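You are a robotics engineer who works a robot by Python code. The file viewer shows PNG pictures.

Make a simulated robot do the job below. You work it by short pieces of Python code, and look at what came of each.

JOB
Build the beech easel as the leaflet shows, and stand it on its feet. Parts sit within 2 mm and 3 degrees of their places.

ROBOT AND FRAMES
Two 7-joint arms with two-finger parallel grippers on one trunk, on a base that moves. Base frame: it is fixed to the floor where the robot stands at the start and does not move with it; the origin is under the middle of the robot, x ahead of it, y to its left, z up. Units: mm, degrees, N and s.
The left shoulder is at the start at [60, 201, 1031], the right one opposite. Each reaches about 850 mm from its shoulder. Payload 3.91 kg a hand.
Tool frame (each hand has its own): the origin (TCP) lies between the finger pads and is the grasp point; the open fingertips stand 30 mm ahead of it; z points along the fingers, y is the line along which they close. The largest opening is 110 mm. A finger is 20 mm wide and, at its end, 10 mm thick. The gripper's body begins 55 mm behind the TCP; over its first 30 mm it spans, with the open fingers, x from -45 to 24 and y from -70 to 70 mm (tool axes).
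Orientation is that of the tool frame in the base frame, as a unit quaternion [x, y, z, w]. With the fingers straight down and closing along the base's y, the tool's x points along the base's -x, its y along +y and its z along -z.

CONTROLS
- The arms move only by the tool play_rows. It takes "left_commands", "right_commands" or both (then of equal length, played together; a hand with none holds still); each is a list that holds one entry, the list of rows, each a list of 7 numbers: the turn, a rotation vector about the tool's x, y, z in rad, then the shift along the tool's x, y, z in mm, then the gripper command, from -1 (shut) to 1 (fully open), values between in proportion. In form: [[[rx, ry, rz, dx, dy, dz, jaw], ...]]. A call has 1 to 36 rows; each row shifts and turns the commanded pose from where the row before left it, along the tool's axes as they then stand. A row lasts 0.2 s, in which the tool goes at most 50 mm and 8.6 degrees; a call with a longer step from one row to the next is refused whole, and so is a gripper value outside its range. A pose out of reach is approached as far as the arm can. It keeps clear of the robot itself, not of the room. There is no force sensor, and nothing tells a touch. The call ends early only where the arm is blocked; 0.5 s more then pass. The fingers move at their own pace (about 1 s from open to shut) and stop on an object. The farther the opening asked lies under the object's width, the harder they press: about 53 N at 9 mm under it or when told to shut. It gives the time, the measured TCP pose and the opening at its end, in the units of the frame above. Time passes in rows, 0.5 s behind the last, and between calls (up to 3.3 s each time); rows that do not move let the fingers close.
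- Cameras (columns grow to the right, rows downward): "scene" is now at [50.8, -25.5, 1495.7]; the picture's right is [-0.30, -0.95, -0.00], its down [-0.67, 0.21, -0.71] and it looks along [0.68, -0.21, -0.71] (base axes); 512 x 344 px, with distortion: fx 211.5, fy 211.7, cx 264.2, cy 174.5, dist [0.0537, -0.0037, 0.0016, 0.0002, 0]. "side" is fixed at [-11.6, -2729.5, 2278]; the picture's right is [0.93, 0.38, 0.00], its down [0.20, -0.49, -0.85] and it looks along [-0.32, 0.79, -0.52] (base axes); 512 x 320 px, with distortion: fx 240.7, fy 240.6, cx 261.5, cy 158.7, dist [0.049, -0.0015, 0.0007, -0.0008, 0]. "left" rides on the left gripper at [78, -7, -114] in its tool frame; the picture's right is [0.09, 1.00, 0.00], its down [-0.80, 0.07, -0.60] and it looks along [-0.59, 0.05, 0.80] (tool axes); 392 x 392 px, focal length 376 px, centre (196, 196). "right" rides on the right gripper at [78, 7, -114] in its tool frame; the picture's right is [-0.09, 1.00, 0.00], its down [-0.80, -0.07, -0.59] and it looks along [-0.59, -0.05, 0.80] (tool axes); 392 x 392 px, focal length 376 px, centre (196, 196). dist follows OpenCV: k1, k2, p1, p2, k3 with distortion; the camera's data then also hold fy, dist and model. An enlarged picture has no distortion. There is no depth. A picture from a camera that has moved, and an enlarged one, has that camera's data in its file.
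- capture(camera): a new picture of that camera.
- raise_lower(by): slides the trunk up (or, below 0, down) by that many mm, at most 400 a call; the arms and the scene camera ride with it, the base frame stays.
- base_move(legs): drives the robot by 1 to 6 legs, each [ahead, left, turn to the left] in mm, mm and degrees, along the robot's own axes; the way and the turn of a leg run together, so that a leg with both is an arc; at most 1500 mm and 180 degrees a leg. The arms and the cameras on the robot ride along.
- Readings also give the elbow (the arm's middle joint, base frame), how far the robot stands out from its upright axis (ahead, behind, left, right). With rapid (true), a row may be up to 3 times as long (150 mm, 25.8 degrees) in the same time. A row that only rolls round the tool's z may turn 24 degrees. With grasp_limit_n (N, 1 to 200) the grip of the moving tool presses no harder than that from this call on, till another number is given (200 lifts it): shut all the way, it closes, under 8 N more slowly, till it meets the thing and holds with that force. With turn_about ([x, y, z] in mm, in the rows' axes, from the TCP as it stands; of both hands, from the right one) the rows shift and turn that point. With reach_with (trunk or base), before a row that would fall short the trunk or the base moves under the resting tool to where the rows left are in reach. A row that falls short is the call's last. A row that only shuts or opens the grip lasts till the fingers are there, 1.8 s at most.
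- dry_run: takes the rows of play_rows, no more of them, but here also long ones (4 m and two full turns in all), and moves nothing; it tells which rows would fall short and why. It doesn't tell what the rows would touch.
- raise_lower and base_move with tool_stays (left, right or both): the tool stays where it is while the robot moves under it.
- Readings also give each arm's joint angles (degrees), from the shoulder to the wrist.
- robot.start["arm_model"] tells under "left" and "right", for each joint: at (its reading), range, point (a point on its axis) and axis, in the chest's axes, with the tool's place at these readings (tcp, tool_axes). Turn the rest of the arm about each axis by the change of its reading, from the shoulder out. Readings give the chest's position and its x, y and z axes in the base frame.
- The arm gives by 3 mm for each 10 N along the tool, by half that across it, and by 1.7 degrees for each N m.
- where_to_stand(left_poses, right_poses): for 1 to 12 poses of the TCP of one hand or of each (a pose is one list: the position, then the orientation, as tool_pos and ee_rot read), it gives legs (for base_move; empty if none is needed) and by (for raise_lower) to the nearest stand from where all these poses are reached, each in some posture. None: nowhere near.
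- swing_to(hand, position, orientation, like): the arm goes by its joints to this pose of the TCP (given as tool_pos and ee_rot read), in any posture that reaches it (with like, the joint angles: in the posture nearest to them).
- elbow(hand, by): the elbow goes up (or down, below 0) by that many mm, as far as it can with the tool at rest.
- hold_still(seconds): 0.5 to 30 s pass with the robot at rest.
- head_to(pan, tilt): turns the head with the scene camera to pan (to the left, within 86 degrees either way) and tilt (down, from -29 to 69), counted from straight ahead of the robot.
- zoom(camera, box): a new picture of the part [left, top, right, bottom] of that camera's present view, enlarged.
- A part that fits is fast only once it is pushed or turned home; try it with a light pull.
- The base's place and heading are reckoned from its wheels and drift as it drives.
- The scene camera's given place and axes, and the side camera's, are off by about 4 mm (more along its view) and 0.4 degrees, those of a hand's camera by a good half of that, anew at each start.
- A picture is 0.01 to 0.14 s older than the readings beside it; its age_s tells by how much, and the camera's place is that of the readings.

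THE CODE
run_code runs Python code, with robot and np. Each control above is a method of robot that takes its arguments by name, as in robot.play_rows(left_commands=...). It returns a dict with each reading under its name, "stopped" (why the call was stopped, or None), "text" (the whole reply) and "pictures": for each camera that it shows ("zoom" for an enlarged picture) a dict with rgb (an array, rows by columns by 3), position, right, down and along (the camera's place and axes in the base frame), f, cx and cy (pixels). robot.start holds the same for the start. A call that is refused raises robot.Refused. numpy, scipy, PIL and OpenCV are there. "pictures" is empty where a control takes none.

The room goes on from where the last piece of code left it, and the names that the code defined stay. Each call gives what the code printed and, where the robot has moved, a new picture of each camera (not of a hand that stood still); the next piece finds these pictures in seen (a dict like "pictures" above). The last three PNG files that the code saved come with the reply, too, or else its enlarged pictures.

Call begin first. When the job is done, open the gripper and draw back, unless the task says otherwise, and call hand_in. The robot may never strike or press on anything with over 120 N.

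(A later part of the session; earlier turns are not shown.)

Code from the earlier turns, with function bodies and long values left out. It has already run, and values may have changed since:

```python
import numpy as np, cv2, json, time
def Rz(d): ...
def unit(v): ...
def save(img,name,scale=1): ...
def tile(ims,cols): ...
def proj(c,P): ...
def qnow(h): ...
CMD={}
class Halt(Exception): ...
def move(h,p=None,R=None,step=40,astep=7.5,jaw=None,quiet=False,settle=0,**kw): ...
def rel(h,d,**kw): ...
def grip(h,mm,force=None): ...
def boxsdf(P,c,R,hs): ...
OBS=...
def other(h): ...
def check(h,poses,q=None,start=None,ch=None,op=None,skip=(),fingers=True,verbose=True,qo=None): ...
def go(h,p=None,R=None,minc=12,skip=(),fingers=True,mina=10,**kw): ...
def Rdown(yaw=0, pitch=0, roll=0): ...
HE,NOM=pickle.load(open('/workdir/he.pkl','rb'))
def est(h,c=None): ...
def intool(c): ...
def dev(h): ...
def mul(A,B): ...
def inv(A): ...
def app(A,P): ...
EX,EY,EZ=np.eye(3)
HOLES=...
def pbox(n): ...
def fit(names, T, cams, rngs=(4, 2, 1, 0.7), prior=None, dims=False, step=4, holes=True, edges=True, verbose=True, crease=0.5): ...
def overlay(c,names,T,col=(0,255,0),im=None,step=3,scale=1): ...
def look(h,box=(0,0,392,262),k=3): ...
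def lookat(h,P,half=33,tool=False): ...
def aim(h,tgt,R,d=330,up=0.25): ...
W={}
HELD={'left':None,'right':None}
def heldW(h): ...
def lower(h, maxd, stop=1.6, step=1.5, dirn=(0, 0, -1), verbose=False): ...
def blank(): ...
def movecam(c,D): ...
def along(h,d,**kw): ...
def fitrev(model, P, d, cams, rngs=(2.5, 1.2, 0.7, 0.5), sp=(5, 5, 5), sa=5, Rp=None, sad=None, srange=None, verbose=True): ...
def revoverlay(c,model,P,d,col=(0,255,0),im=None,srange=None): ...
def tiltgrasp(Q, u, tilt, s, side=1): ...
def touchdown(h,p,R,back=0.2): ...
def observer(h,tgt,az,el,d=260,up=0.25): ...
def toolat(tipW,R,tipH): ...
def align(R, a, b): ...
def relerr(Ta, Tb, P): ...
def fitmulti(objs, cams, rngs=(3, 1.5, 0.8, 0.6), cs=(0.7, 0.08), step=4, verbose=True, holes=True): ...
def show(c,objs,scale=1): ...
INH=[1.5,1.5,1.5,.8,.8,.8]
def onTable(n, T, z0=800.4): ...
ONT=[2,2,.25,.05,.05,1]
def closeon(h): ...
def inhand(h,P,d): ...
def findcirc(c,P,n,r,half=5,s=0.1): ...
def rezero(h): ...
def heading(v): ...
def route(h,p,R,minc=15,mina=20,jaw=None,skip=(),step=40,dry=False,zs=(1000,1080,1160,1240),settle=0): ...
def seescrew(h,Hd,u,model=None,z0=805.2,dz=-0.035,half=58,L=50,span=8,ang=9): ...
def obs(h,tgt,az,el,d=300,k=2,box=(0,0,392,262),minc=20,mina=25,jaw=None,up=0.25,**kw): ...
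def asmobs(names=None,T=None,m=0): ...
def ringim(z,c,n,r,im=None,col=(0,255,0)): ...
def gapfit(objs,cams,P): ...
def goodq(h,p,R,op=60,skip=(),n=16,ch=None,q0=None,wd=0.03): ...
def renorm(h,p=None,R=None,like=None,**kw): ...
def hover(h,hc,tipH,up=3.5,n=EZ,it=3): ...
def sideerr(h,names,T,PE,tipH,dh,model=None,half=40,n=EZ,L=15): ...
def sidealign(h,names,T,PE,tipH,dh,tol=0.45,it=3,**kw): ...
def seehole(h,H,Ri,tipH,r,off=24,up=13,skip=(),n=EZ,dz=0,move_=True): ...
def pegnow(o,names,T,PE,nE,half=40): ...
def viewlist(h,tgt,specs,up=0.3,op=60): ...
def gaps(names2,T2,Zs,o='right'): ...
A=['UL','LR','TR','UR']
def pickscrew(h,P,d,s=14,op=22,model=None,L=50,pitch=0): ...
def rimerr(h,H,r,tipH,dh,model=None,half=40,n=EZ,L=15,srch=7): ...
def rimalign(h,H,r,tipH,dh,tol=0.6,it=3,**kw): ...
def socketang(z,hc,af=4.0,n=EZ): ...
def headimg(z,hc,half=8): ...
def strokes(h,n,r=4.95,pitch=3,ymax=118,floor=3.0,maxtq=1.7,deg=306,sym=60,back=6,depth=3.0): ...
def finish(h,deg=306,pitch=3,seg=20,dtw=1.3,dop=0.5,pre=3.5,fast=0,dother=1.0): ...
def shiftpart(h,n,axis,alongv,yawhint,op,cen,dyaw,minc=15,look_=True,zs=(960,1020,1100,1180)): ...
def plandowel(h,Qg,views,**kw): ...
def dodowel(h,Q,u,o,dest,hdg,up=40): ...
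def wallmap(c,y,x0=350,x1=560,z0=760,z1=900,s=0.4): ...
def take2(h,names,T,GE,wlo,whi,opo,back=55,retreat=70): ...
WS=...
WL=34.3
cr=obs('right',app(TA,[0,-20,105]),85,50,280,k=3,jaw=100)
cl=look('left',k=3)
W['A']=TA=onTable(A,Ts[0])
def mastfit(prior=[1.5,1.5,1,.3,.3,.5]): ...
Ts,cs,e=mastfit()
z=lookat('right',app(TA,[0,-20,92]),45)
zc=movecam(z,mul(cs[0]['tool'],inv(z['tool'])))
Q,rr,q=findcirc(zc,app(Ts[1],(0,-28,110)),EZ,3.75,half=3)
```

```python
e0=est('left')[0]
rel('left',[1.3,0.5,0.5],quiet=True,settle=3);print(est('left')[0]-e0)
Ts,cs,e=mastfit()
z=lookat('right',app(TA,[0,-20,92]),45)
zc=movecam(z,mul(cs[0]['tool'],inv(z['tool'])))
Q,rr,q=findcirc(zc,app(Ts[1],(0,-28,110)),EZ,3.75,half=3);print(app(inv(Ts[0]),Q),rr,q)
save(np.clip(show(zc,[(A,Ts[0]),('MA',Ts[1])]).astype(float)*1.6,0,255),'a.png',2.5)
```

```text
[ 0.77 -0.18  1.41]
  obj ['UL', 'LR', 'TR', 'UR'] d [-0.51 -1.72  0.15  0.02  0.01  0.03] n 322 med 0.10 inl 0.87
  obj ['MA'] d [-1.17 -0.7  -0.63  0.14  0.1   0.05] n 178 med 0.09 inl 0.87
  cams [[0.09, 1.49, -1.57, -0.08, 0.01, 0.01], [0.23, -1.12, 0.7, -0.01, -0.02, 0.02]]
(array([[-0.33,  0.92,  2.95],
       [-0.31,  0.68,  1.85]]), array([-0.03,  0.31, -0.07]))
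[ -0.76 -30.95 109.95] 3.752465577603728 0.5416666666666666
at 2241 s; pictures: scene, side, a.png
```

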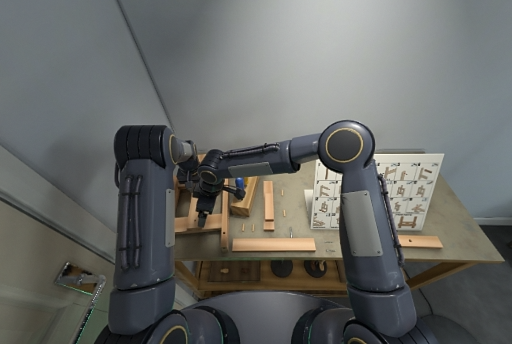

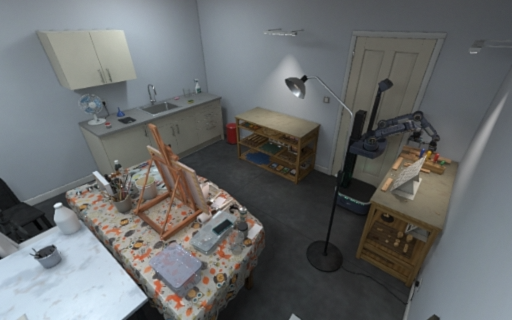

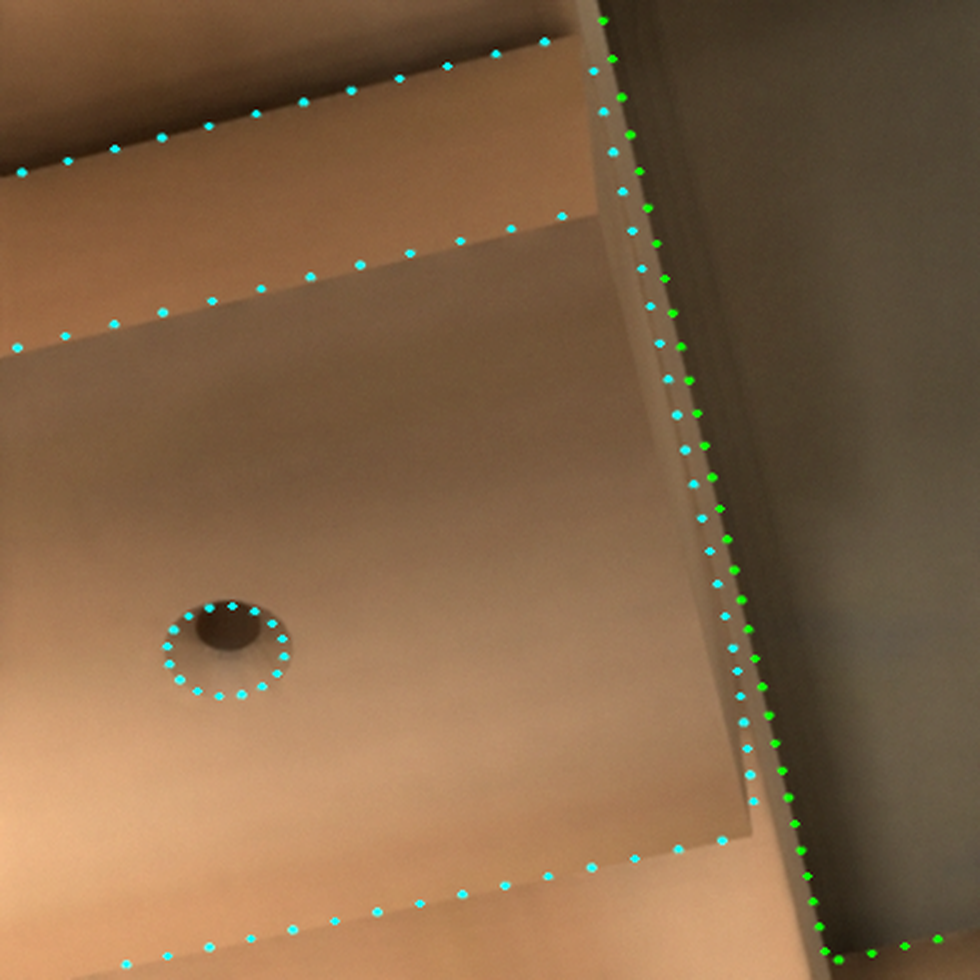

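```python
rel('left',[0,-0.6,0],quiet=True,settle=1)
print(lower('left',6,stop=1.2,step=1,verbose=True))
Ts,cs,e=mastfit([1.5,1.5,1,.2,.2,.5])
```

```text
t 1.0 give -1.10 [ 0.63  0.29 -1.41] [-0.09  0.23 -0.1 ]
  t 2.0 give -0.43 [ 0.6  -0.29 -0.74] [-0.15  0.08 -0.13]
  t 3.0 give 0.82 [ 0.64 -0.49  0.51] [-0.17 -0.09 -0.08]
  t 4.0 give 3.14 [-0.22 -0.59  2.83] [-0.17 -0.12 -0.09]
(4, np.float64(3.139410404287787))
  obj ['UL', 'LR', 'TR', 'UR'] d [-1.1   0.07  0.08  0.01  0.01 -0.02] n 323 med 0.10 inl 0.91
  obj ['MA'] d [-0.59 -0.65 -0.86  0.13  0.    0.02] n 175 med 0.08 inl 0.76
  cams [[0.52, 1.15, -0.77, -0.08, -0.01, 0.01], [-0.26, -1.01, 0.58, 0.02, -0.01, 0.0]]
(array([[ 0.92, -1.56,  1.02],
       [ 0.92, -1.53,  1.44]]), array([-0.05, -0.13,  0.01]))
at 2244 s; pictures: scene, side, a.png
```

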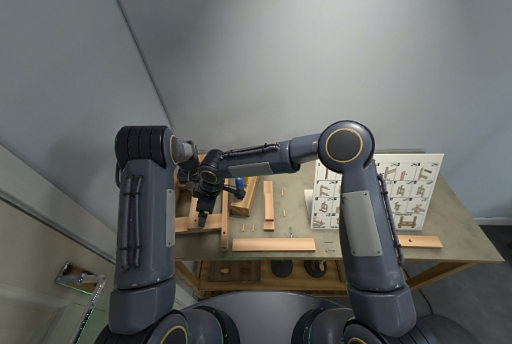

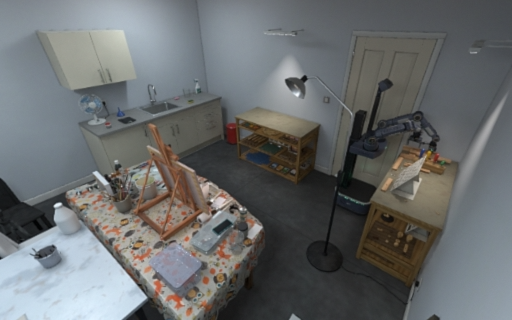

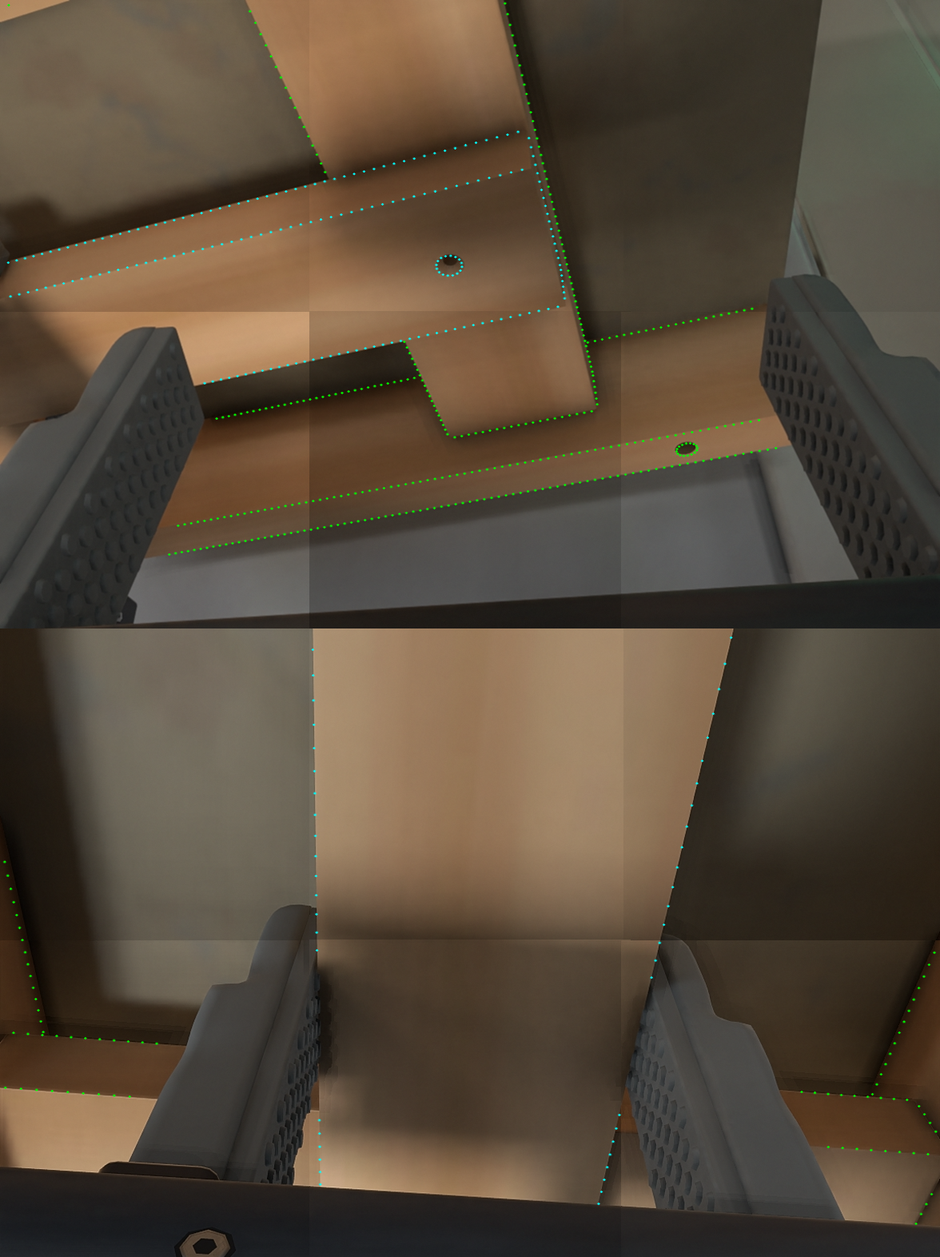

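```python
import inspect
src=open('/workdir/all1.txt').read()
i=src.index('def samples(');j=src.index('def feat(c)')
code=src[i:j].replace("rb=RB if n!='BLK' else 0.2","rb=RBP.get(n,RB)")
RBP={'BLK':0.2,'MA':0.05}
exec(code);open('/workdir/lib54.py','w').write("RBP={'BLK':0.2,'MA':0.05}\n"+code)
def onrails(T): return onTable('MA',T,838.4)
def mastfit(T0=None,cams=None):
    cams=cams or [look('right',k=3),look('left',k=3)]
    Ts,cs=fitmulti([(A,TA,ONT),('MA',onrails(heldW('left') if T0 is None else T0),ONT)],cams,rngs=(2,1,.7,.5),cs=(1.0,0.08))
    e=relerr(Ts[1],Ts[0],[[0,-10,110],[0,-10,310]]);print(e)
    save(tile([show(c,[(A,Ts[0]),('MA',Ts[1])]) for c in cs],1),'a.png',0.8)
    return Ts,cs,e
Ts,cs,e=mastfit();blank()
```

```text
obj ['UL', 'LR', 'TR', 'UR'] d [-1.09  0.27  0.07  0.01  0.01  0.  ] n 323 med 0.10 inl 0.90
  obj ['MA'] d [-0.42 -0.08 -0.06 -0.   -0.   -0.07] n 175 med 0.03 inl 0.94
  cams [[0.51, 0.32, -0.52, -0.03, -0.02, 0.01], [-0.13, -0.36, 0.45, 0.0, -0.0, -0.02]]
(array([[ 1.04, -0.93, -0.15],
       [ 1.07, -1.28, -0.11]]), array([-0.02, -0.01, -0.1 ]))
at 2244 s; pictures: none, as the robot has not moved
```

```python
rel('left',[0,0,2.0],quiet=True,settle=1);rel('left',[-1.0,1.1,0],quiet=True,settle=3);print(dev('left'))
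Ts,cs,e=mastfit();blank()
```

```text
(array([-0.53, -1.55,  0.56]), array([-0.13, -0.13, -0.17]))
  obj ['UL', 'LR', 'TR', 'UR'] d [-0.94  0.47  0.03  0.01  0.    0.01] n 319 med 0.10 inl 0.89
  obj ['MA'] d [-1.07 -0.26 -0.03 -0.    0.   -0.07] n 180 med 0.03 inl 0.94
  cams [[0.3, 0.35, -0.86, -0.03, -0.0, 0.02], [0.21, -0.41, 0.77, 0.0, -0.01, -0.02]]
(array([[-1.1 , -0.95, -0.06],
       [-1.04, -1.6 , -0.05]]), array([-0.02, -0.  , -0.19]))
at 2246 s; pictures: scene, side
```

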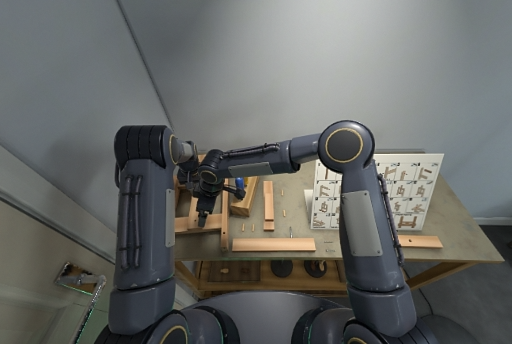

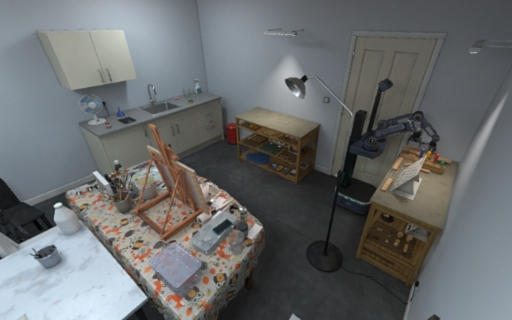

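```python
for it in range(5):
    er=e[0].mean(0)
    if np.abs(e[0][:,:2]).max()<0.5: break
    st=-np.clip(er,-0.7,0.7)*(np.abs(er)>0.25);st[2]=0
    move('left',CMD['left'][0]+st,Rz(-np.clip(e[1][2],-.15,.15))@CMD['left'][1],quiet=True,settle=3)
    import io,contextlib
    with contextlib.redirect_stdout(io.StringIO()): Ts,cs,e=mastfit()
    print(st,e[0][:,:2].ravel(),e[1][2],dev('left')[0])
blank()
```

```text
[0.7 0.7 0. ] [0.75 0.12 0.69 0.74] 0.17863402249563104 [-0.66 -1.24  0.96]
[-0.7  -0.43  0.  ] [-1.15 -0.13 -1.22  0.63] 0.21704964446040304 [-1.28 -0.71  0.17]
[ 0.7 -0.   0. ] [-1.22  0.99 -1.16  0.26] -0.20924515470754518 [-2.04 -0.21 -0.07]
[ 0.7  -0.62  0.  ] [-1.18  0.25 -1.15 -0.09] -0.09932667926979577 [-2.27 -0.39 -0.12]
[ 0.7 -0.   0. ] [ 0.95 -0.34  1.02 -1.17] -0.24027305064741566 [-2.18 -1.14  0.12]
at 2251 s; pictures: scene, side
```

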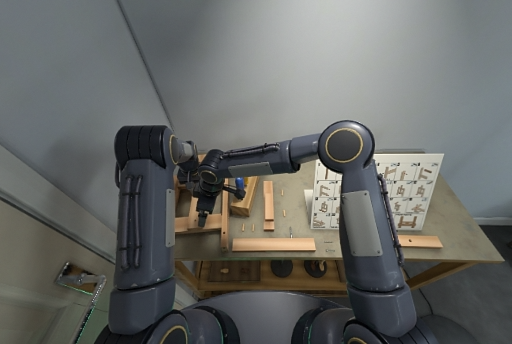

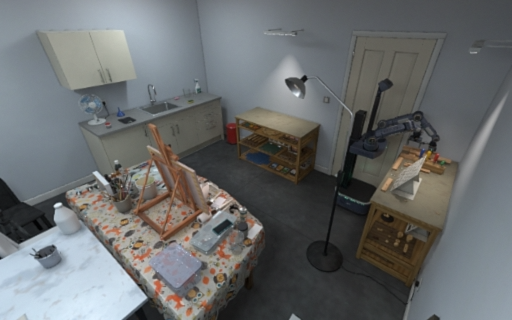

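```python
def cskerr():
    z=lookat('right',app(TA,[0,-20,108]),60)
    Tn=fit(['LR'],TA,[dict(z,occ=z['occ']+[(onrails(heldW('left')),pbox('MA')[0]-2,pbox('MA')[1]+2)])],rngs=(2,1,.6),prior=[2,.5,.3,.05,.05,.15],holes=False,step=2,verbose=False)
    Q,rr,q=findcirc(z,app(Tn,(0,-28,110)),EZ,3.9,half=3)
    return app(inv(Tn),Q),q,z,Tn
E_,q,z,Tn=cskerr();print(E_,q,relerr(Tn,TA,[0,0,110]))
im=overlay(z,'LR',Tn);im=ringim(z,app(Tn,(0,-28,110)),EZ,3.9,im,(0,255,255))
save(np.clip(im.astype(float)*1.5,0,255),'a.png',2.5)
```

```text
[  0.24 -28.   110.64] 0.9583333333333334 (array([-1.6 , -0.06,  0.23]), array([ 0.  ,  0.  , -0.02]))
at 2251 s; pictures: a.png
```

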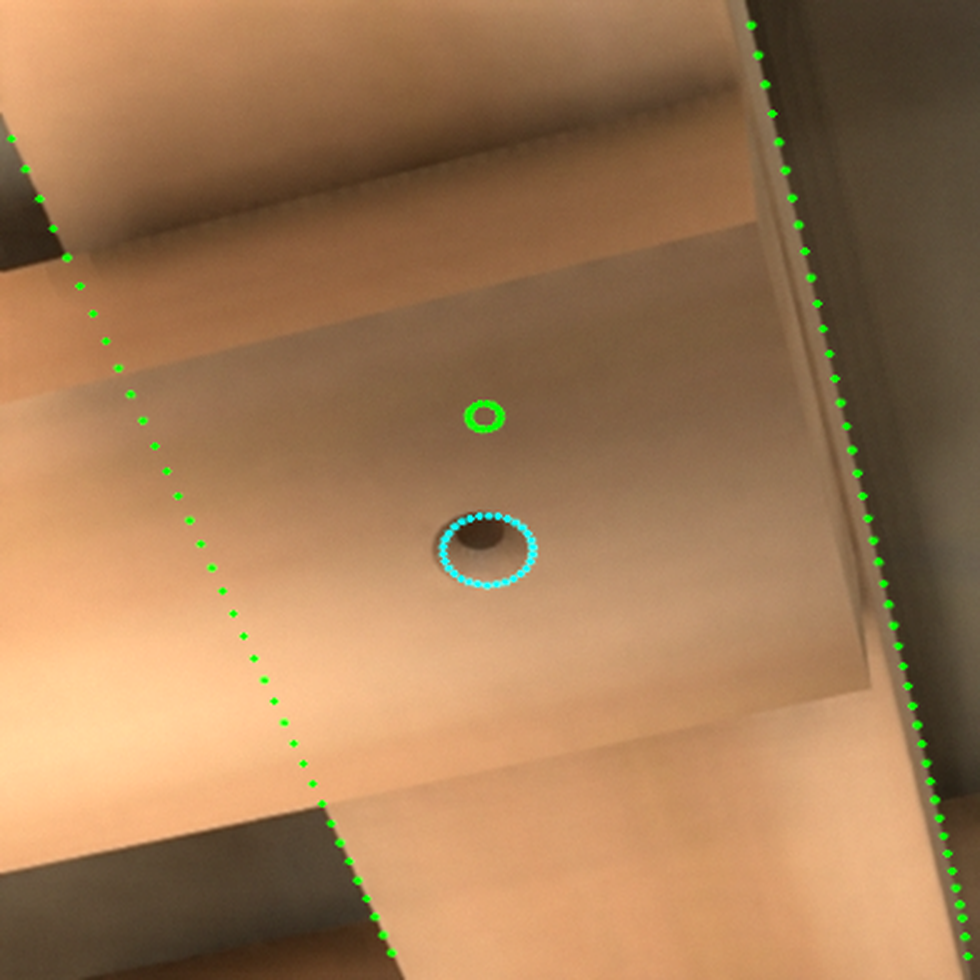

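```python
for it in range(6):
    ex=E_[2]-110;y1=e[0][0,1];y2=e[0][1,1]
    if abs(ex)<0.7 and max(abs(y1),abs(y2))<0.55: break
    st=np.array([-np.clip(ex,-.4,.4)*(abs(ex)>0.45),-np.clip(0.3*y1+0.7*y2,-.4,.4),0])
    move('left',CMD['left'][0]+st,Rz(-np.clip(e[1][2]*0.4,-.08,.08))@CMD['left'][1],quiet=True,settle=3)
    with contextlib.redirect_stdout(io.StringIO()): Ts,cs,e=mastfit()
    E_,q,z,Tn=cskerr()
    print(st,e[0][:,:2].ravel(),round(e[1][2],2),E_,dev('left')[0])
blank()
```

```text
[-0.4  0.4  0. ] [ 1.06 -2.29  0.96 -1.24] 0.3 [  1.64 -28.   110.62] [-1.44 -1.13  0.46]
[-0.4  0.4  0. ] [ 1.04 -1.5   0.97 -0.68] 0.24 [  1.08 -28.   110.65] [-0.94 -2.02  0.45]
[-0.4  0.4  0. ] [ 1.02 -1.44  0.95 -0.63] 0.23 [  1.   -28.   110.66] [-0.58 -2.28  0.45]
[-0.4  0.4  0. ] [-1.19  0.77 -1.11 -0.22] -0.28 [ -1.84 -28.   109.31] [-1.08 -1.68  0.63]
[ 0.4  -0.08  0.  ] [-0.14  0.54 -0.07 -0.28] -0.24 [ -1.7  -28.   110.25] [-0.49 -1.67  0.38]
at 2255 s; pictures: scene, side
```

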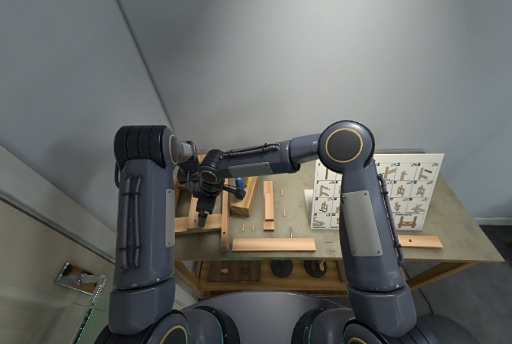

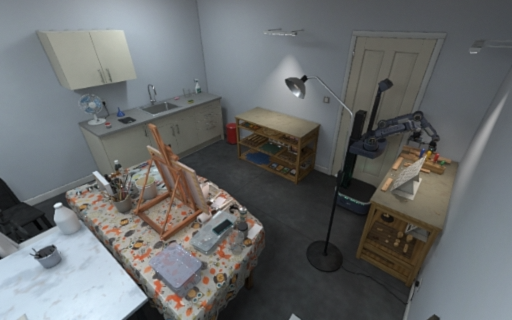

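```python
Tm=Ts[1];grip('left',70);HELD['left']=None
along('left',-50,step=12,quiet=True,settle=1);rezero('left')
Ts,cs,e=mastfit(T0=Tm);W['MA']=Ts[1];W['A']=TA=onTable(A,Ts[0])
```

```text
left opening 69.5
  obj ['UL', 'LR', 'TR', 'UR'] d [-0.95  0.27  0.05  0.02  0.01  0.02] n 395 med 0.10 inl 0.90
  obj ['MA'] d [-0.35 -0.04 -0.02 -0.01 -0.01  0.09] n 228 med 0.03 inl 0.93
  cams [[-0.05, 0.33, -1.1, -0.07, 0.01, 0.03], [0.37, -0.38, 0.65, 0.02, 0.01, -0.03]]
(array([[-0.03,  0.27, -0.11],
       [ 0.02, -0.3 , -0.04]]), array([-0.02, -0.02, -0.16]))
at 2257 s; pictures: scene, left, side, a.png
```

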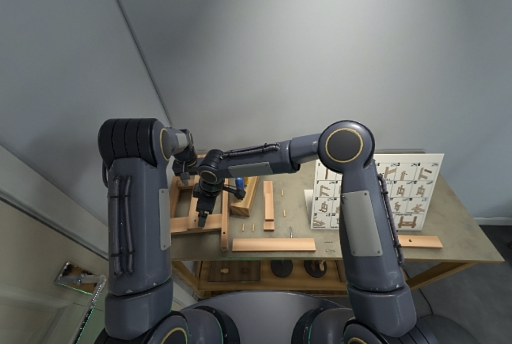

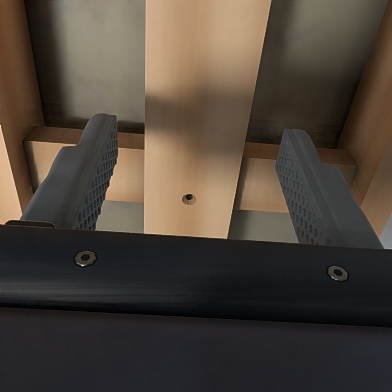

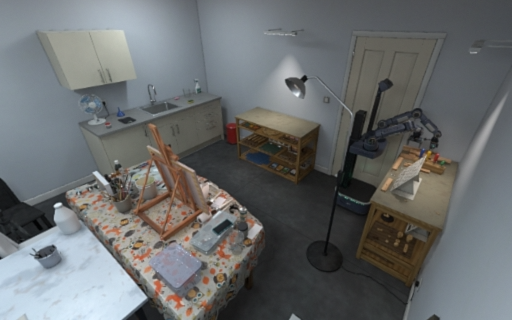

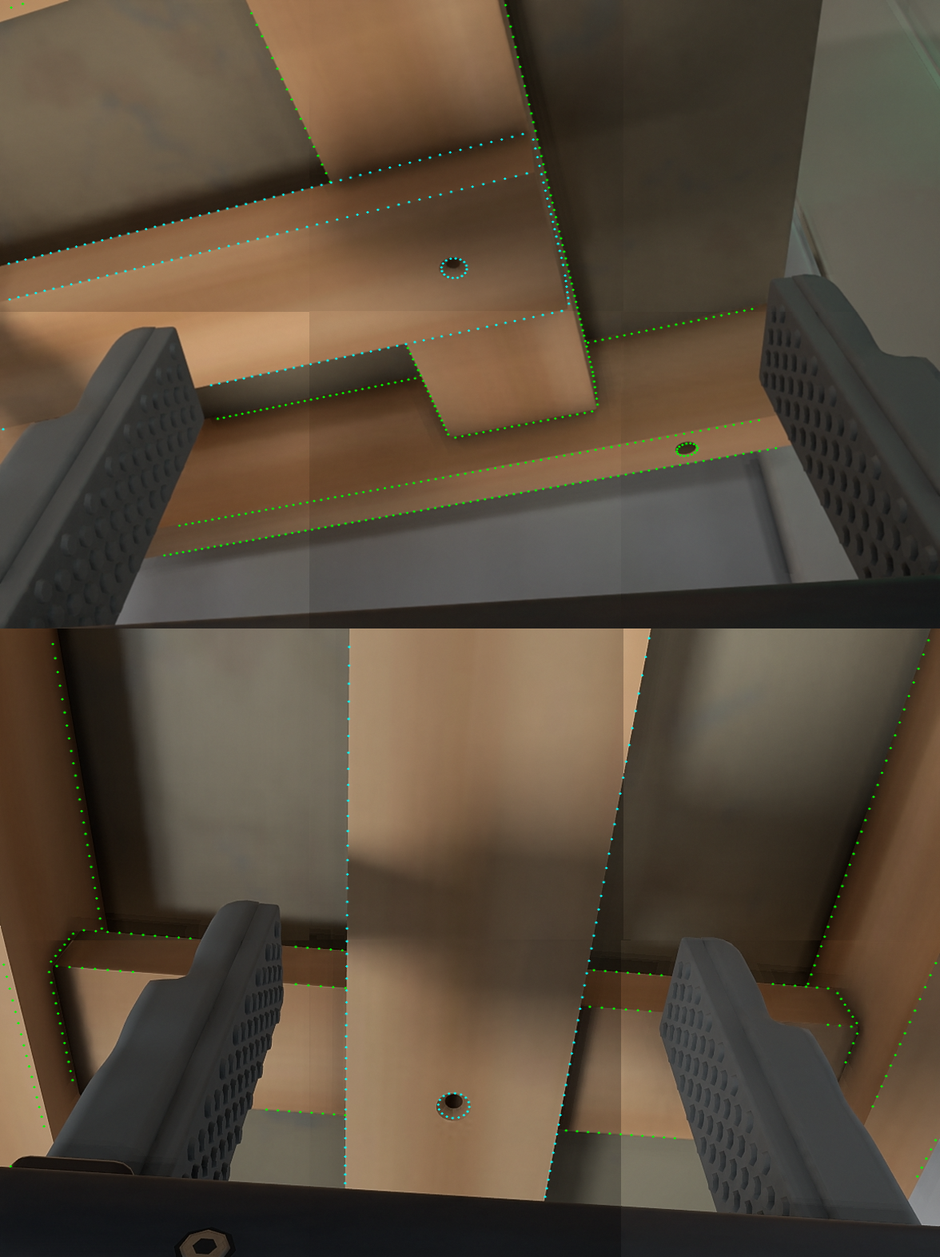

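```python
A5=A+['MA'];asmobs(A5,TA)
route('right',[500,-330,1200],Rdown(0,10),minc=30,jaw=60)
tl=45;t=np.radians(tl);dh0=np.array([-np.cos(t),0,np.sin(t)]);tip0=np.array([10,0,30.])+dh0*28+np.array([-1,0,-1])*2
for Z in (110,310):
    H=app(TA,[0,-28,Z])
    for yaw in (-135,-110,-90,-60,60,90,120,150,180):
        Ri=align(Rdown(yaw,tl-90),dh0,-EZ);p=toolat(H-[0,0,10],Ri,tip0)[0]
        o=goodq('left',p,Ri,op=20,skip=('a_MA',))
        if o: print(Z,yaw,round(o[0][0]),o[0][1].round(),'%.0f %s'%o[0][2])
p,R=tiltgrasp([514,-85,803],-EY,tl,6.5);print([(round(o[0]),o[1].round(),o[2]) for o in goodq('left',p,R,op=20,skip=('table',))[:2]])
```

```text
110 -135 35 [ -17.   52.  -11.  131. -119.   54.   -8.] 22 a_LR:f
110 -110 45 [-16.  55.  -4. 118. -88.  61. -16.] 22 a_LR:f
110 -90 48 [ -9.  58.   3. 106. -73.  72. -17.] 22 a_LR:f
110 -60 30 [ -2.  62.   7.  88. -56.  84. -13.] -19 tools:74
110 60 28 [ 10.  57. -28.  78.  29.  81.  19.] -31 leftwall:75
110 90 15 [ 15.  48. -27.  95.  44.  66.  26.] -53 leftwall:75
110 120 26 [ 16.  42. -28. 113.  71.  51.  21.] -31 leftwall:75
110 150 43 [  8.  41. -33. 130. 115.  48.   6.] 22 a_LR:f
110 180 18 [-12.  51. -39. 140. 161.  56.   9.] 22 a_LR:f
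310 -135 41 [-11.  60. -13.  91. -97.  40. -49.] 12 tools:75
310 -110 34 [ -5.  67.   0.  73. -80.  64. -52.] -5 tools:75
310 -90 31 [ -4.  76.   4.  53. -70.  81. -51.] -5 tools:75
310 90 3 [25. 74.  1. 32. 22. 85. 61.] -71 leftwall:75
310 120 17 [ 12.  61. -28.  68.  63.  60.  55.] -48 leftwall:75
310 150 47 [  3.  54. -31.  91.  95.  38.  48.] 14 leftwall:75
310 180 33 [-16.  59. -43. 101. 143.  28.  40.] 22 a_TR:f
[(22, array([   1.,   91.,   43.,  101.,   57.,  -21., -146.]), (15.356605195201631, 'LE:69')), (20, array([ -11.,   82.,   29.,  101.,   25.,  -10., -101.]), (15.436054689205228, 'LE:69'))]
at 2264 s; pictures: scene, right, side
```

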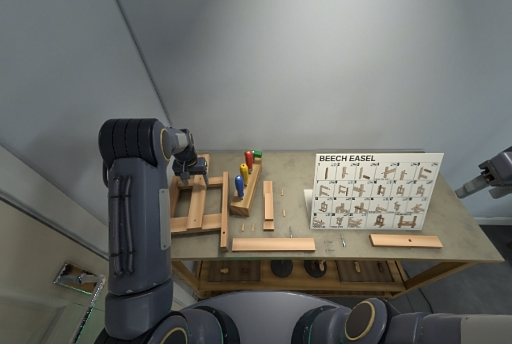

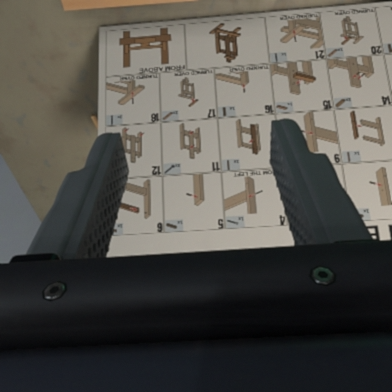

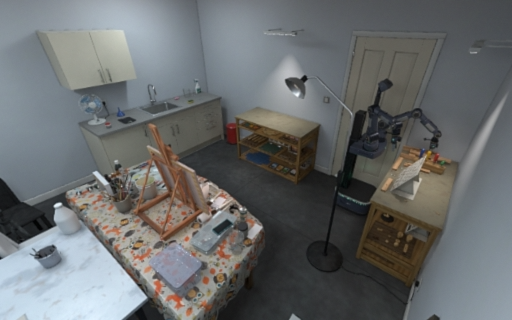

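```python
H=app(TA,[0,-28,310])
for yaw in (-140,-150,-160,-170,160,170):
    Ri=align(Rdown(yaw,tl-90),dh0,-EZ);p=toolat(H-[0,0,10],Ri,tip0)[0]
    o=goodq('left',p,Ri,op=20,skip=('a_MA','a_TR'))
    if o: print(yaw,round(o[0][0]),o[0][1].round(),'%.0f %s'%o[0][2])
Qs=np.array([514,-100,803.]);R=Rdown(-90,10);p=aim('left',Qs,R,270,0.3)
print(route('left',p,R,jaw=18,minc=25,dry=True))
```

```text
-140 45 [ -11.   59.  -15.   93. -103.   35.  -46.] 20 tools:75
-150 58 [  -8.   56.  -15.   98. -119.   31.  -40.] 43 tools:75
-160 66 [  -1.   53.  -10.  101. -136.   28.  -38.] 60 a_UR:12
-170 52 [ 10.  51.  -1. 102.  30. -26. 138.] 48 leftwall:85
160 60 [ -0.  54. -31.  96. 110.  31.  42.] 41 leftwall:75
170 67 [ -7.  55. -35.  99. 128.  29.  38.] 60 a_UL:0
([(array([ 753.93,  412.48, 1000.  ]), array([[-1.  , -0.09, -0.  ],
       [-0.09,  1.  , -0.  ],
       [ 0.  , -0.  , -1.  ]])), (array([ 574.02,  234.42, 1000.  ]), array([[-0.74,  0.67,  0.04],
       [ 0.67,  0.74, -0.09],
       [-0.09, -0.04, -1.  ]])), (array([ 514.11,  -63.64, 1000.  ]), array([[-0.  ,  1.  ,  0.  ],
       [ 0.98,  0.  , -0.17],
       [-0.17,  0.  , -0.98]])), (array([514.11, -63.64, 937.41]), array([[-0.  ,  1.  ,  0.  ],
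       [ 0.98,  0.  , -0.17],
       [-0.17,  0.  , -0.98]]))], array([-51.84,  60.5 ,   0.01,  90.12, -10.26,  37.75, -29.35]))
at 2264 s; pictures: none, as the robot has not moved
```

```python
route('left',p,R,jaw=18,minc=25,zs=(1080,1160),settle=2);rezero('left')
Pa,da,z=seescrew('left',[514,-85],[0,-1],model=WS,z0=804.1,dz=-0.062,half=50,L=WL,span=7,ang=6)
print(Pa,heading(da),qnow('left'));save(revoverlay(z,WS,Pa,da),'a.png',2)
tl=42;p,R=tiltgrasp(Pa,da,tl,6.8)
check('left',[(p+[0,0,60],R),(p,R)],op=18,skip=('table',));
```

```text
fitrev d [-0.04  0.03 -0.06 -1.11  0.16] sd [0.05 0.12 0.2  0.16 0.18] n 131 med 0.12 inl 0.82
[513.41 -84.97 804.04] -90.38902493134519 [-53.1  60.5  -1.5  90.1  -8.3  37.5 -30.6]
chk [513. -79. 889.] ikerr 0.0 clear 62 LE:f arm 172 [-24.  68.  20. 104. -11.  -2. -49.]
chk [513. -79. 829.] ikerr 0.0 clear 23 LE:f arm 214 [-22.  78.  19. 100. -14.  -7. -52.]
at 2272 s; pictures: scene, left, side, a.png
```

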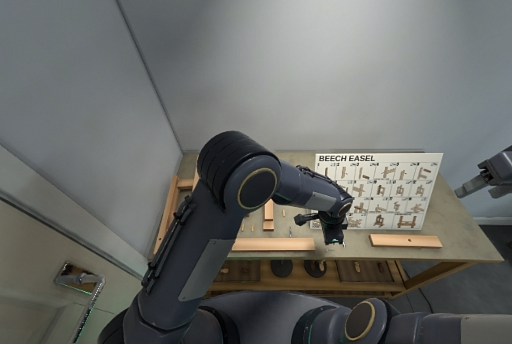

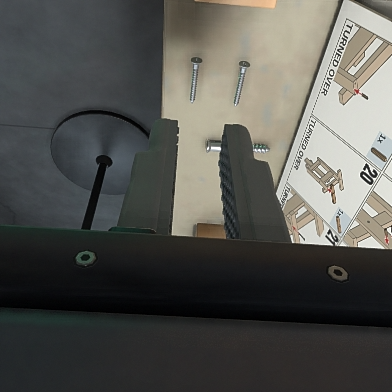

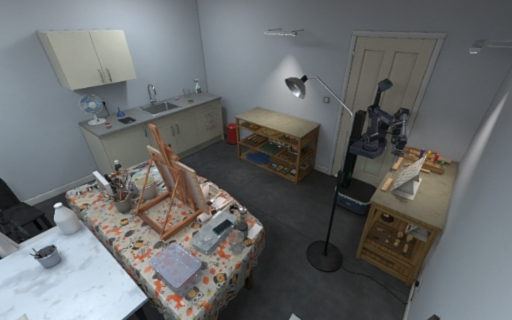

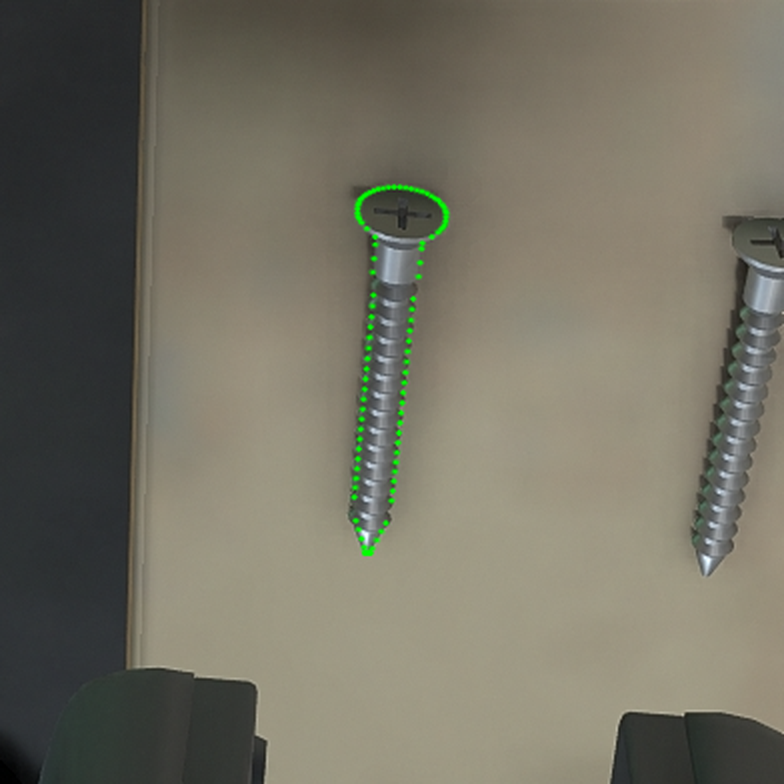

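```python
def pickws(h,Pa,da,tl=42,s=7.6):
    p,R=tiltgrasp(Pa,da,tl,s)
    route(h,p+[0,0,45],R,minc=12,jaw=18,settle=1);print(rezero(h),qnow(h))
    touchdown(h,p,R);w=closeon(h);hdH,dh=inhand(h,Pa,da)
    rel(h,[0,0,10],step=5,quiet=True);rel(h,[0,0,60],step=20,quiet=True,settle=1)
    z=intool(lookat(h,hdH+dh*15,45,tool=True));z['occ']=[];print('opening',w,hdH,dh)
    save(revoverlay(z,WS,hdH,dh),'a.png',2);return hdH,dh
hdH,dh=pickws('left',Pa,da)
```

```text
[-1.08  2.17  0.43] [-23.6  70.3  19.5 103.9 -13.3  -4.1 -48.2]
touch: travel 4 give 1.71 z-plan -0.26
xy err [-0.05 -0.34 -0.15]
left opening 3.6
left opening 3.6
opening 3.6 [12.9   0.   22.01] [-0.69  0.    0.72]
at 2284 s; pictures: scene, left, side, a.png
```

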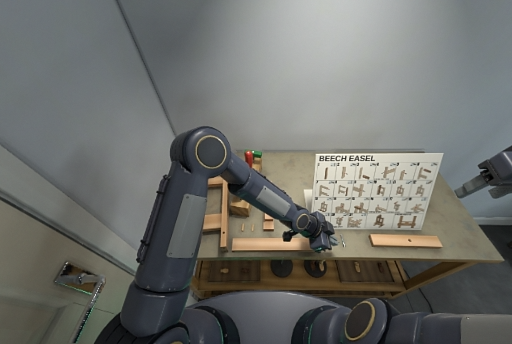

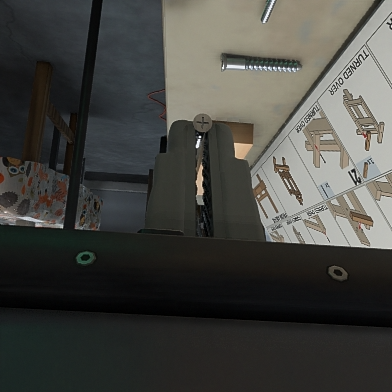

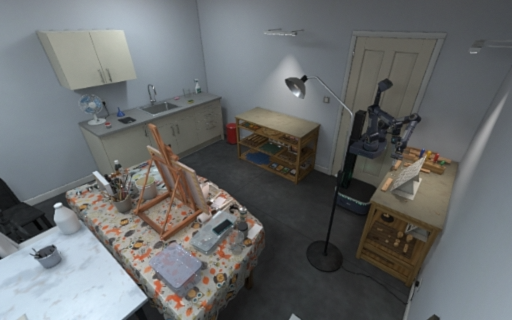

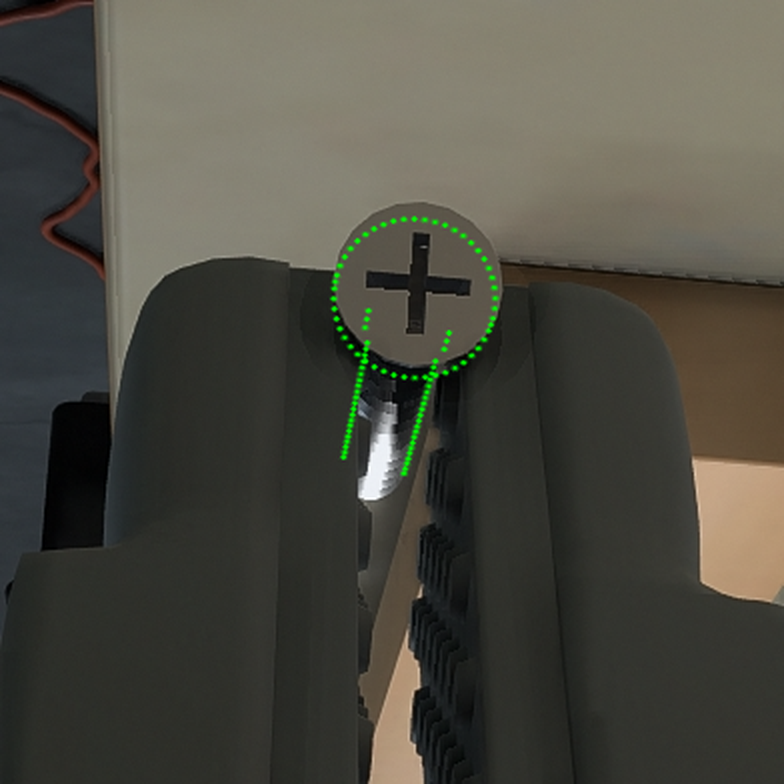

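```python
tipH=hdH+dh*WL
Ri=align(Rdown(-155,tl-90),dh,-EZ)
pm=toolat([600,170,1090],Ri,tipH)[0]
go('left',[520,-40,1060],quiet=True,minc=25)
print(route('left',pm,Ri,minc=25,zs=(1100,1160),dry=True)[1].round())
route('left',pm,Ri,minc=25,zs=(1100,1160),settle=1);rezero('left');print(qnow('left'))
for az,el,d in [(110,10,220),(100,10,220),(90,10,220),(110,25,220),(100,25,240)]:
    pp,RR=observer('right',[600,170,1105],az,el,d,0.35)
    try: print(az,el,pp.round(),route('right',pp,RR,minc=20,mina=25,dry=True)[1].round())
    except Halt as e_: print(az,e_)
```

```text
[-46.  26.   8. 113. -66.  69. -67.]
[-44.8  25.6   9.6 113.4 -66.7  69.2 -66.5]
110 no route (np.True_, 77.97938200530054, 'leaf:66', 11.030708490219887)
100 no route (np.True_, 108.34098493960592, 'leaf:66', 9.607519995444736)
90 no route (np.True_, 142.62659339461675, 'leaf:66', 6.157378119296044)
110 no route (np.True_, 127.76272108868952, 'leaf:66', 2.2221948632758677)
100 no route (np.True_, 152.50408756740626, 'leaf:66', 4.086923312742466)
at 2288 s; pictures: scene, left, side
```

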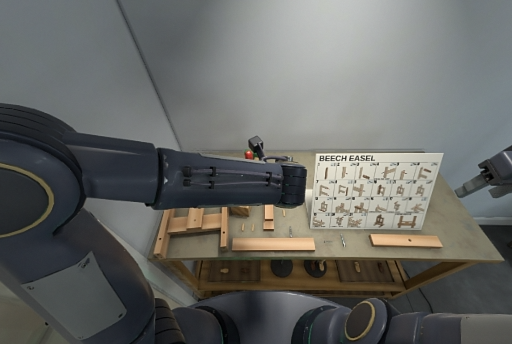

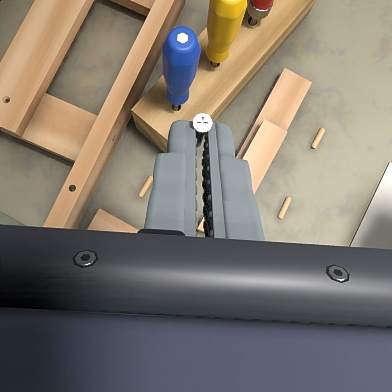

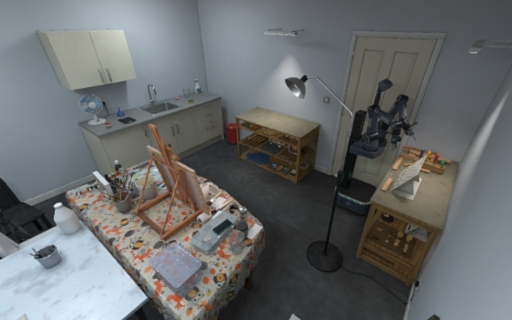

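```python
def tryobs(h,tgt,views,up=0.3,jaw=None,minc=20,mina=22,**kw):
    last=None
    for az,el,d in views:
        try:
            pp,RR=observer(h,tgt,az,el,d,up);route(h,pp,RR,minc=minc,mina=mina,jaw=jaw,settle=2,**kw);rezero(h);print('view',az,el,d,qnow(h));return
        except Halt as e_: last=e_
    raise last
tryobs('right',[600,170,1105],[(110,8,255),(100,8,260),(100,10,290)],up=0.35,jaw=70)
def wsinhand(h,hdH,dh):
    o=other(h);G=est(h);z=lookat(o,app(G,hdH+dh*17),36)
    Pd,dd=fitrev(WS,app(G,hdH),G[1]@dh,[z],rngs=(3,1.5,.7,.5),sp=(3,3,3),sa=4)
    return Pd,dd,z,G
Pd,dd,z,G=wsinhand('left',hdH,dh);print(app(inv(G),Pd),G[1].T@dd,hdH,dh)
im=revoverlay(z,WS,Pd,dd)
for P_ in ([10,-1.8,30],[-10,-1.8,30],[10,1.8,30],[-10,1.8,30],[10,11.8,30],[-10,11.8,30],[10,-11.8,30],[-10,-11.8,30]): cv2.circle(im,tuple(proj(z,app(G,P_)).astype(int).tolist()),2,(255,0,0),-1)
save(im,'a.png',2)
```

```text
view 110 8 255 [  16.6   35.5   25.    82.6   29.    83.3 -108.4]
fitrev d [-0.88  1.54 -0.23 -2.81  1.28] sd [0.6  1.98 0.2  2.33 0.65] n 72 med 0.10 inl 0.82
[12.65 -1.76 22.08] [-0.69 -0.05  0.72] [12.9   0.   22.01] [-0.69  0.    0.72]
at 2292 s; pictures: scene, right, side, a.png
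```

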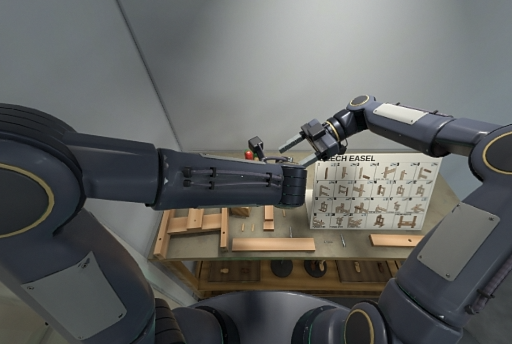

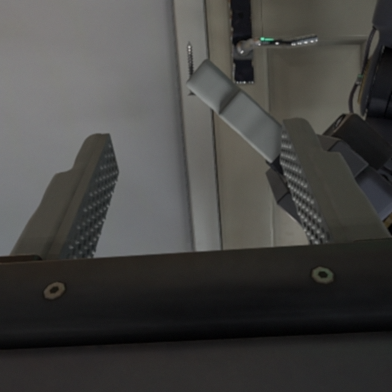

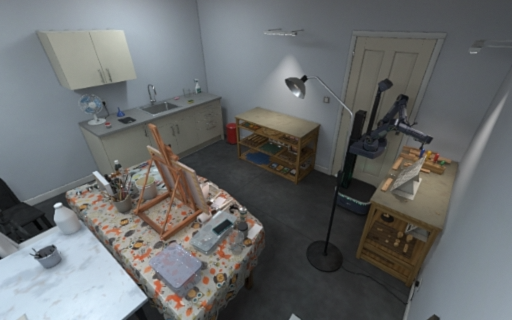

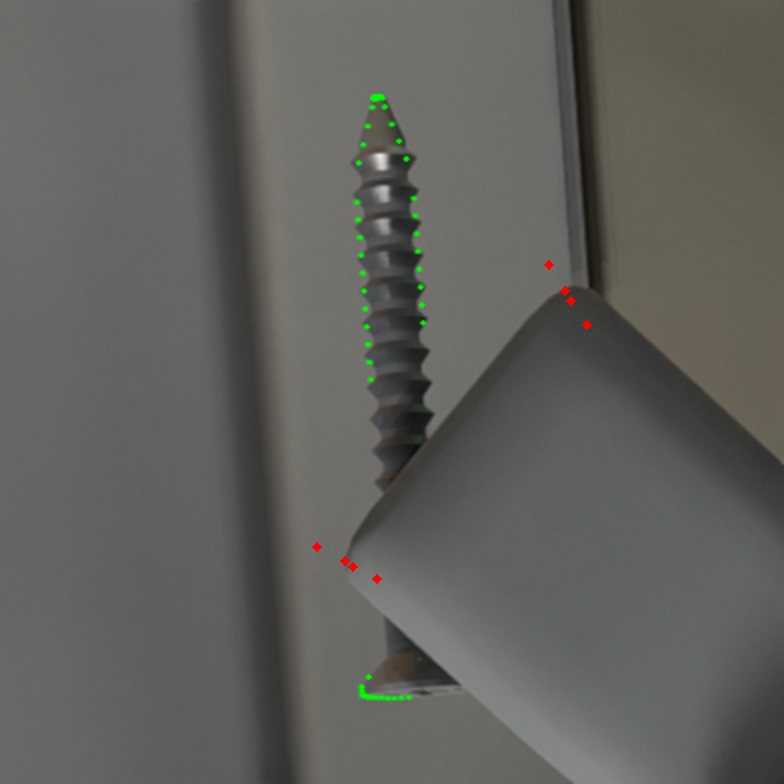

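```python
hdH=np.array([12.7,0,22.05]);tipH=hdH+dh*WL
H=app(TA,[0,-28,310]);Ri=align(Rdown(-158,tl-90),dh,-EZ)
bk=-unit([Ri[0,2],Ri[1,2],0]);p=toolat(H+EZ*60+bk*30,Ri,tipH)[0]
route('left',p,Ri,minc=20,zs=(1100,1160),settle=1);rezero('left');print(qnow('left'))
hc,z=seehole('left',H,Ri,tipH,3.9,off=28,up=12)
save(ringim(z,hc,EZ,3.9),'a.png',2)
for az,el,d in [(110,45,330),(100,45,340),(90,45,350),(110,55,350),(100,55,330),(80,50,340)]:
    pp,RR=observer('right',H+[0,0,8],az,el,d,0.35);cpos=pp+RR@HE['right'][0]
    vis=min(boxsdf(np.linspace(cpos,H,40),*OBS['tools']).min(),99)
    try: print(az,el,pp.round(),'vis',round(vis),route('right',pp,RR,minc=20,mina=25,dry=True)[1].round())
    except Halt as e_: print(az,round(vis),e_)
```

```text
[  -6.8   41.3  -10.3  107.5 -118.    27.9  -53. ]
hole [1.56 0.28 0.  ] r 3.90 q 0.54
110 51 no route (np.False_, 49.112212065231766, 'tools:f', 43.23310937803866)
100 42 no route (np.False_, 57.42910121903228, 'tools:f', 47.323805350447856)
90 45 [ 803.  289. 1051.] vis 37 [-26.  75.   3.  28.   4.  74. -65.]
110 87 no route (np.False_, 72.44324339381966, 'tools:f', 47.62904175793298)
100 80 no route (np.False_, 83.67373261039563, 'tools:f', 35.859410239936444)
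80 50 [ 786.  314. 1053.] vis 55 [-32.  73.  -2.  32.   2.  70. -50.]
at 2297 s; pictures: scene, left, side, a.png
```

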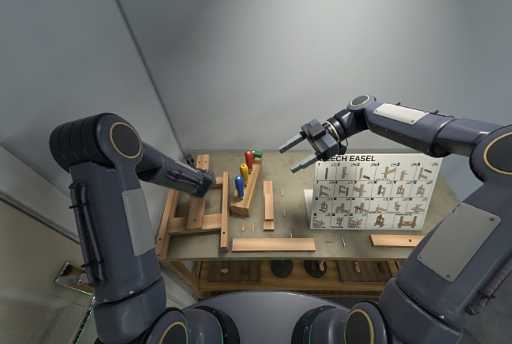

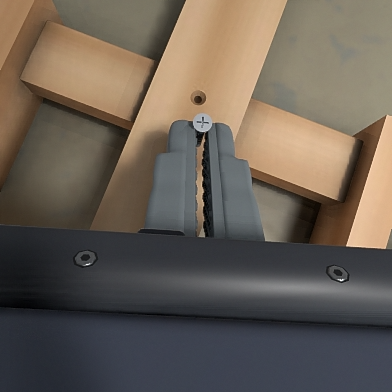

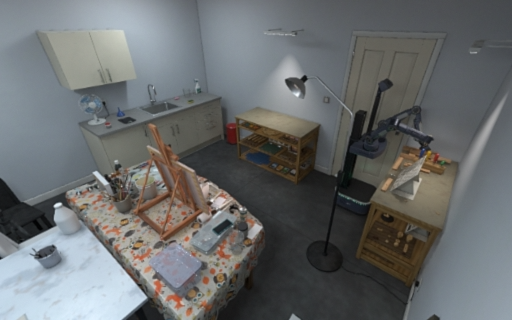

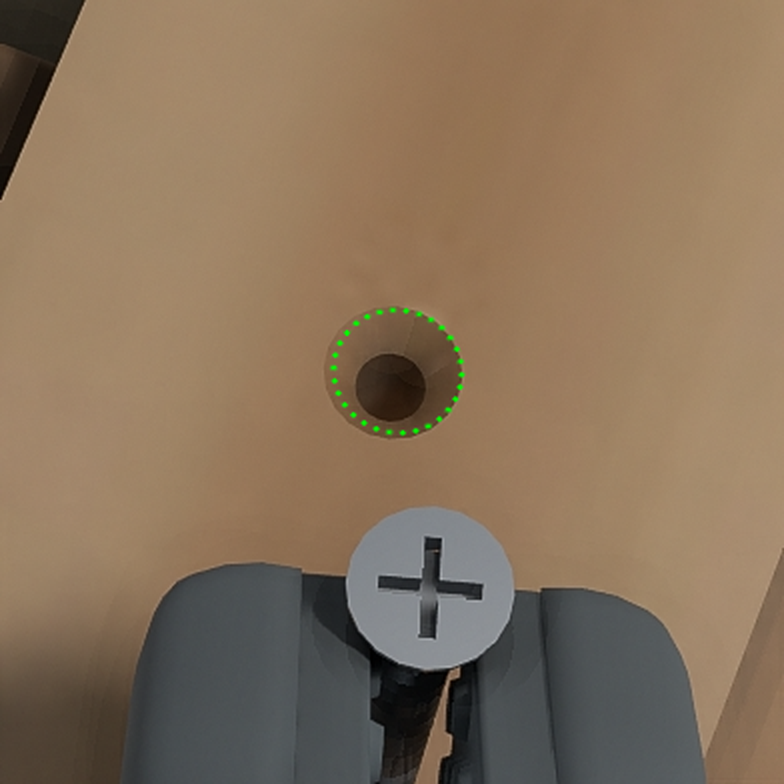

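```python
HOLES['MA']=[((0,-10,110),(0,1,0),1.9),((0,-10,310),(0,1,0),1.9),((0,-28,110),(0,-1,0),4.2),((0,-28,310),(0,-1,0),4.2),((-15,-28,410),(0,-1,0),3.8),((15,-28,410),(0,-1,0),3.8)]
hc,z=seehole('left',H,Ri,tipH,4.2,move_=False)
tryobs('right',H+[0,0,8],[(90,45,350),(80,50,340)],up=0.35,jaw=80)
hover('left',hc,tipH,up=2.5)
e_,gap,im,q,hh=rimerr('left',hc,4.2,tipH,dh,model=WS,half=33,L=WL);save(im,'a.png',2)
```

```text
hole [1.36 0.52 0.  ] r 4.20 q 1.00
view 90 45 350 [-25.5  74.2   3.9  29.1   3.3  73.2 -64.6]
hover err [-0.03 -0.26  2.1 ]
  rim q 0.21 hole [808.56 416.95 856.4 ] err 0.39 dir [-1.    0.05  0.  ] full [-0.45 -1.3   2.1 ] tilt 0.2
at 2304 s; pictures: scene, right, left, side, a.png
```

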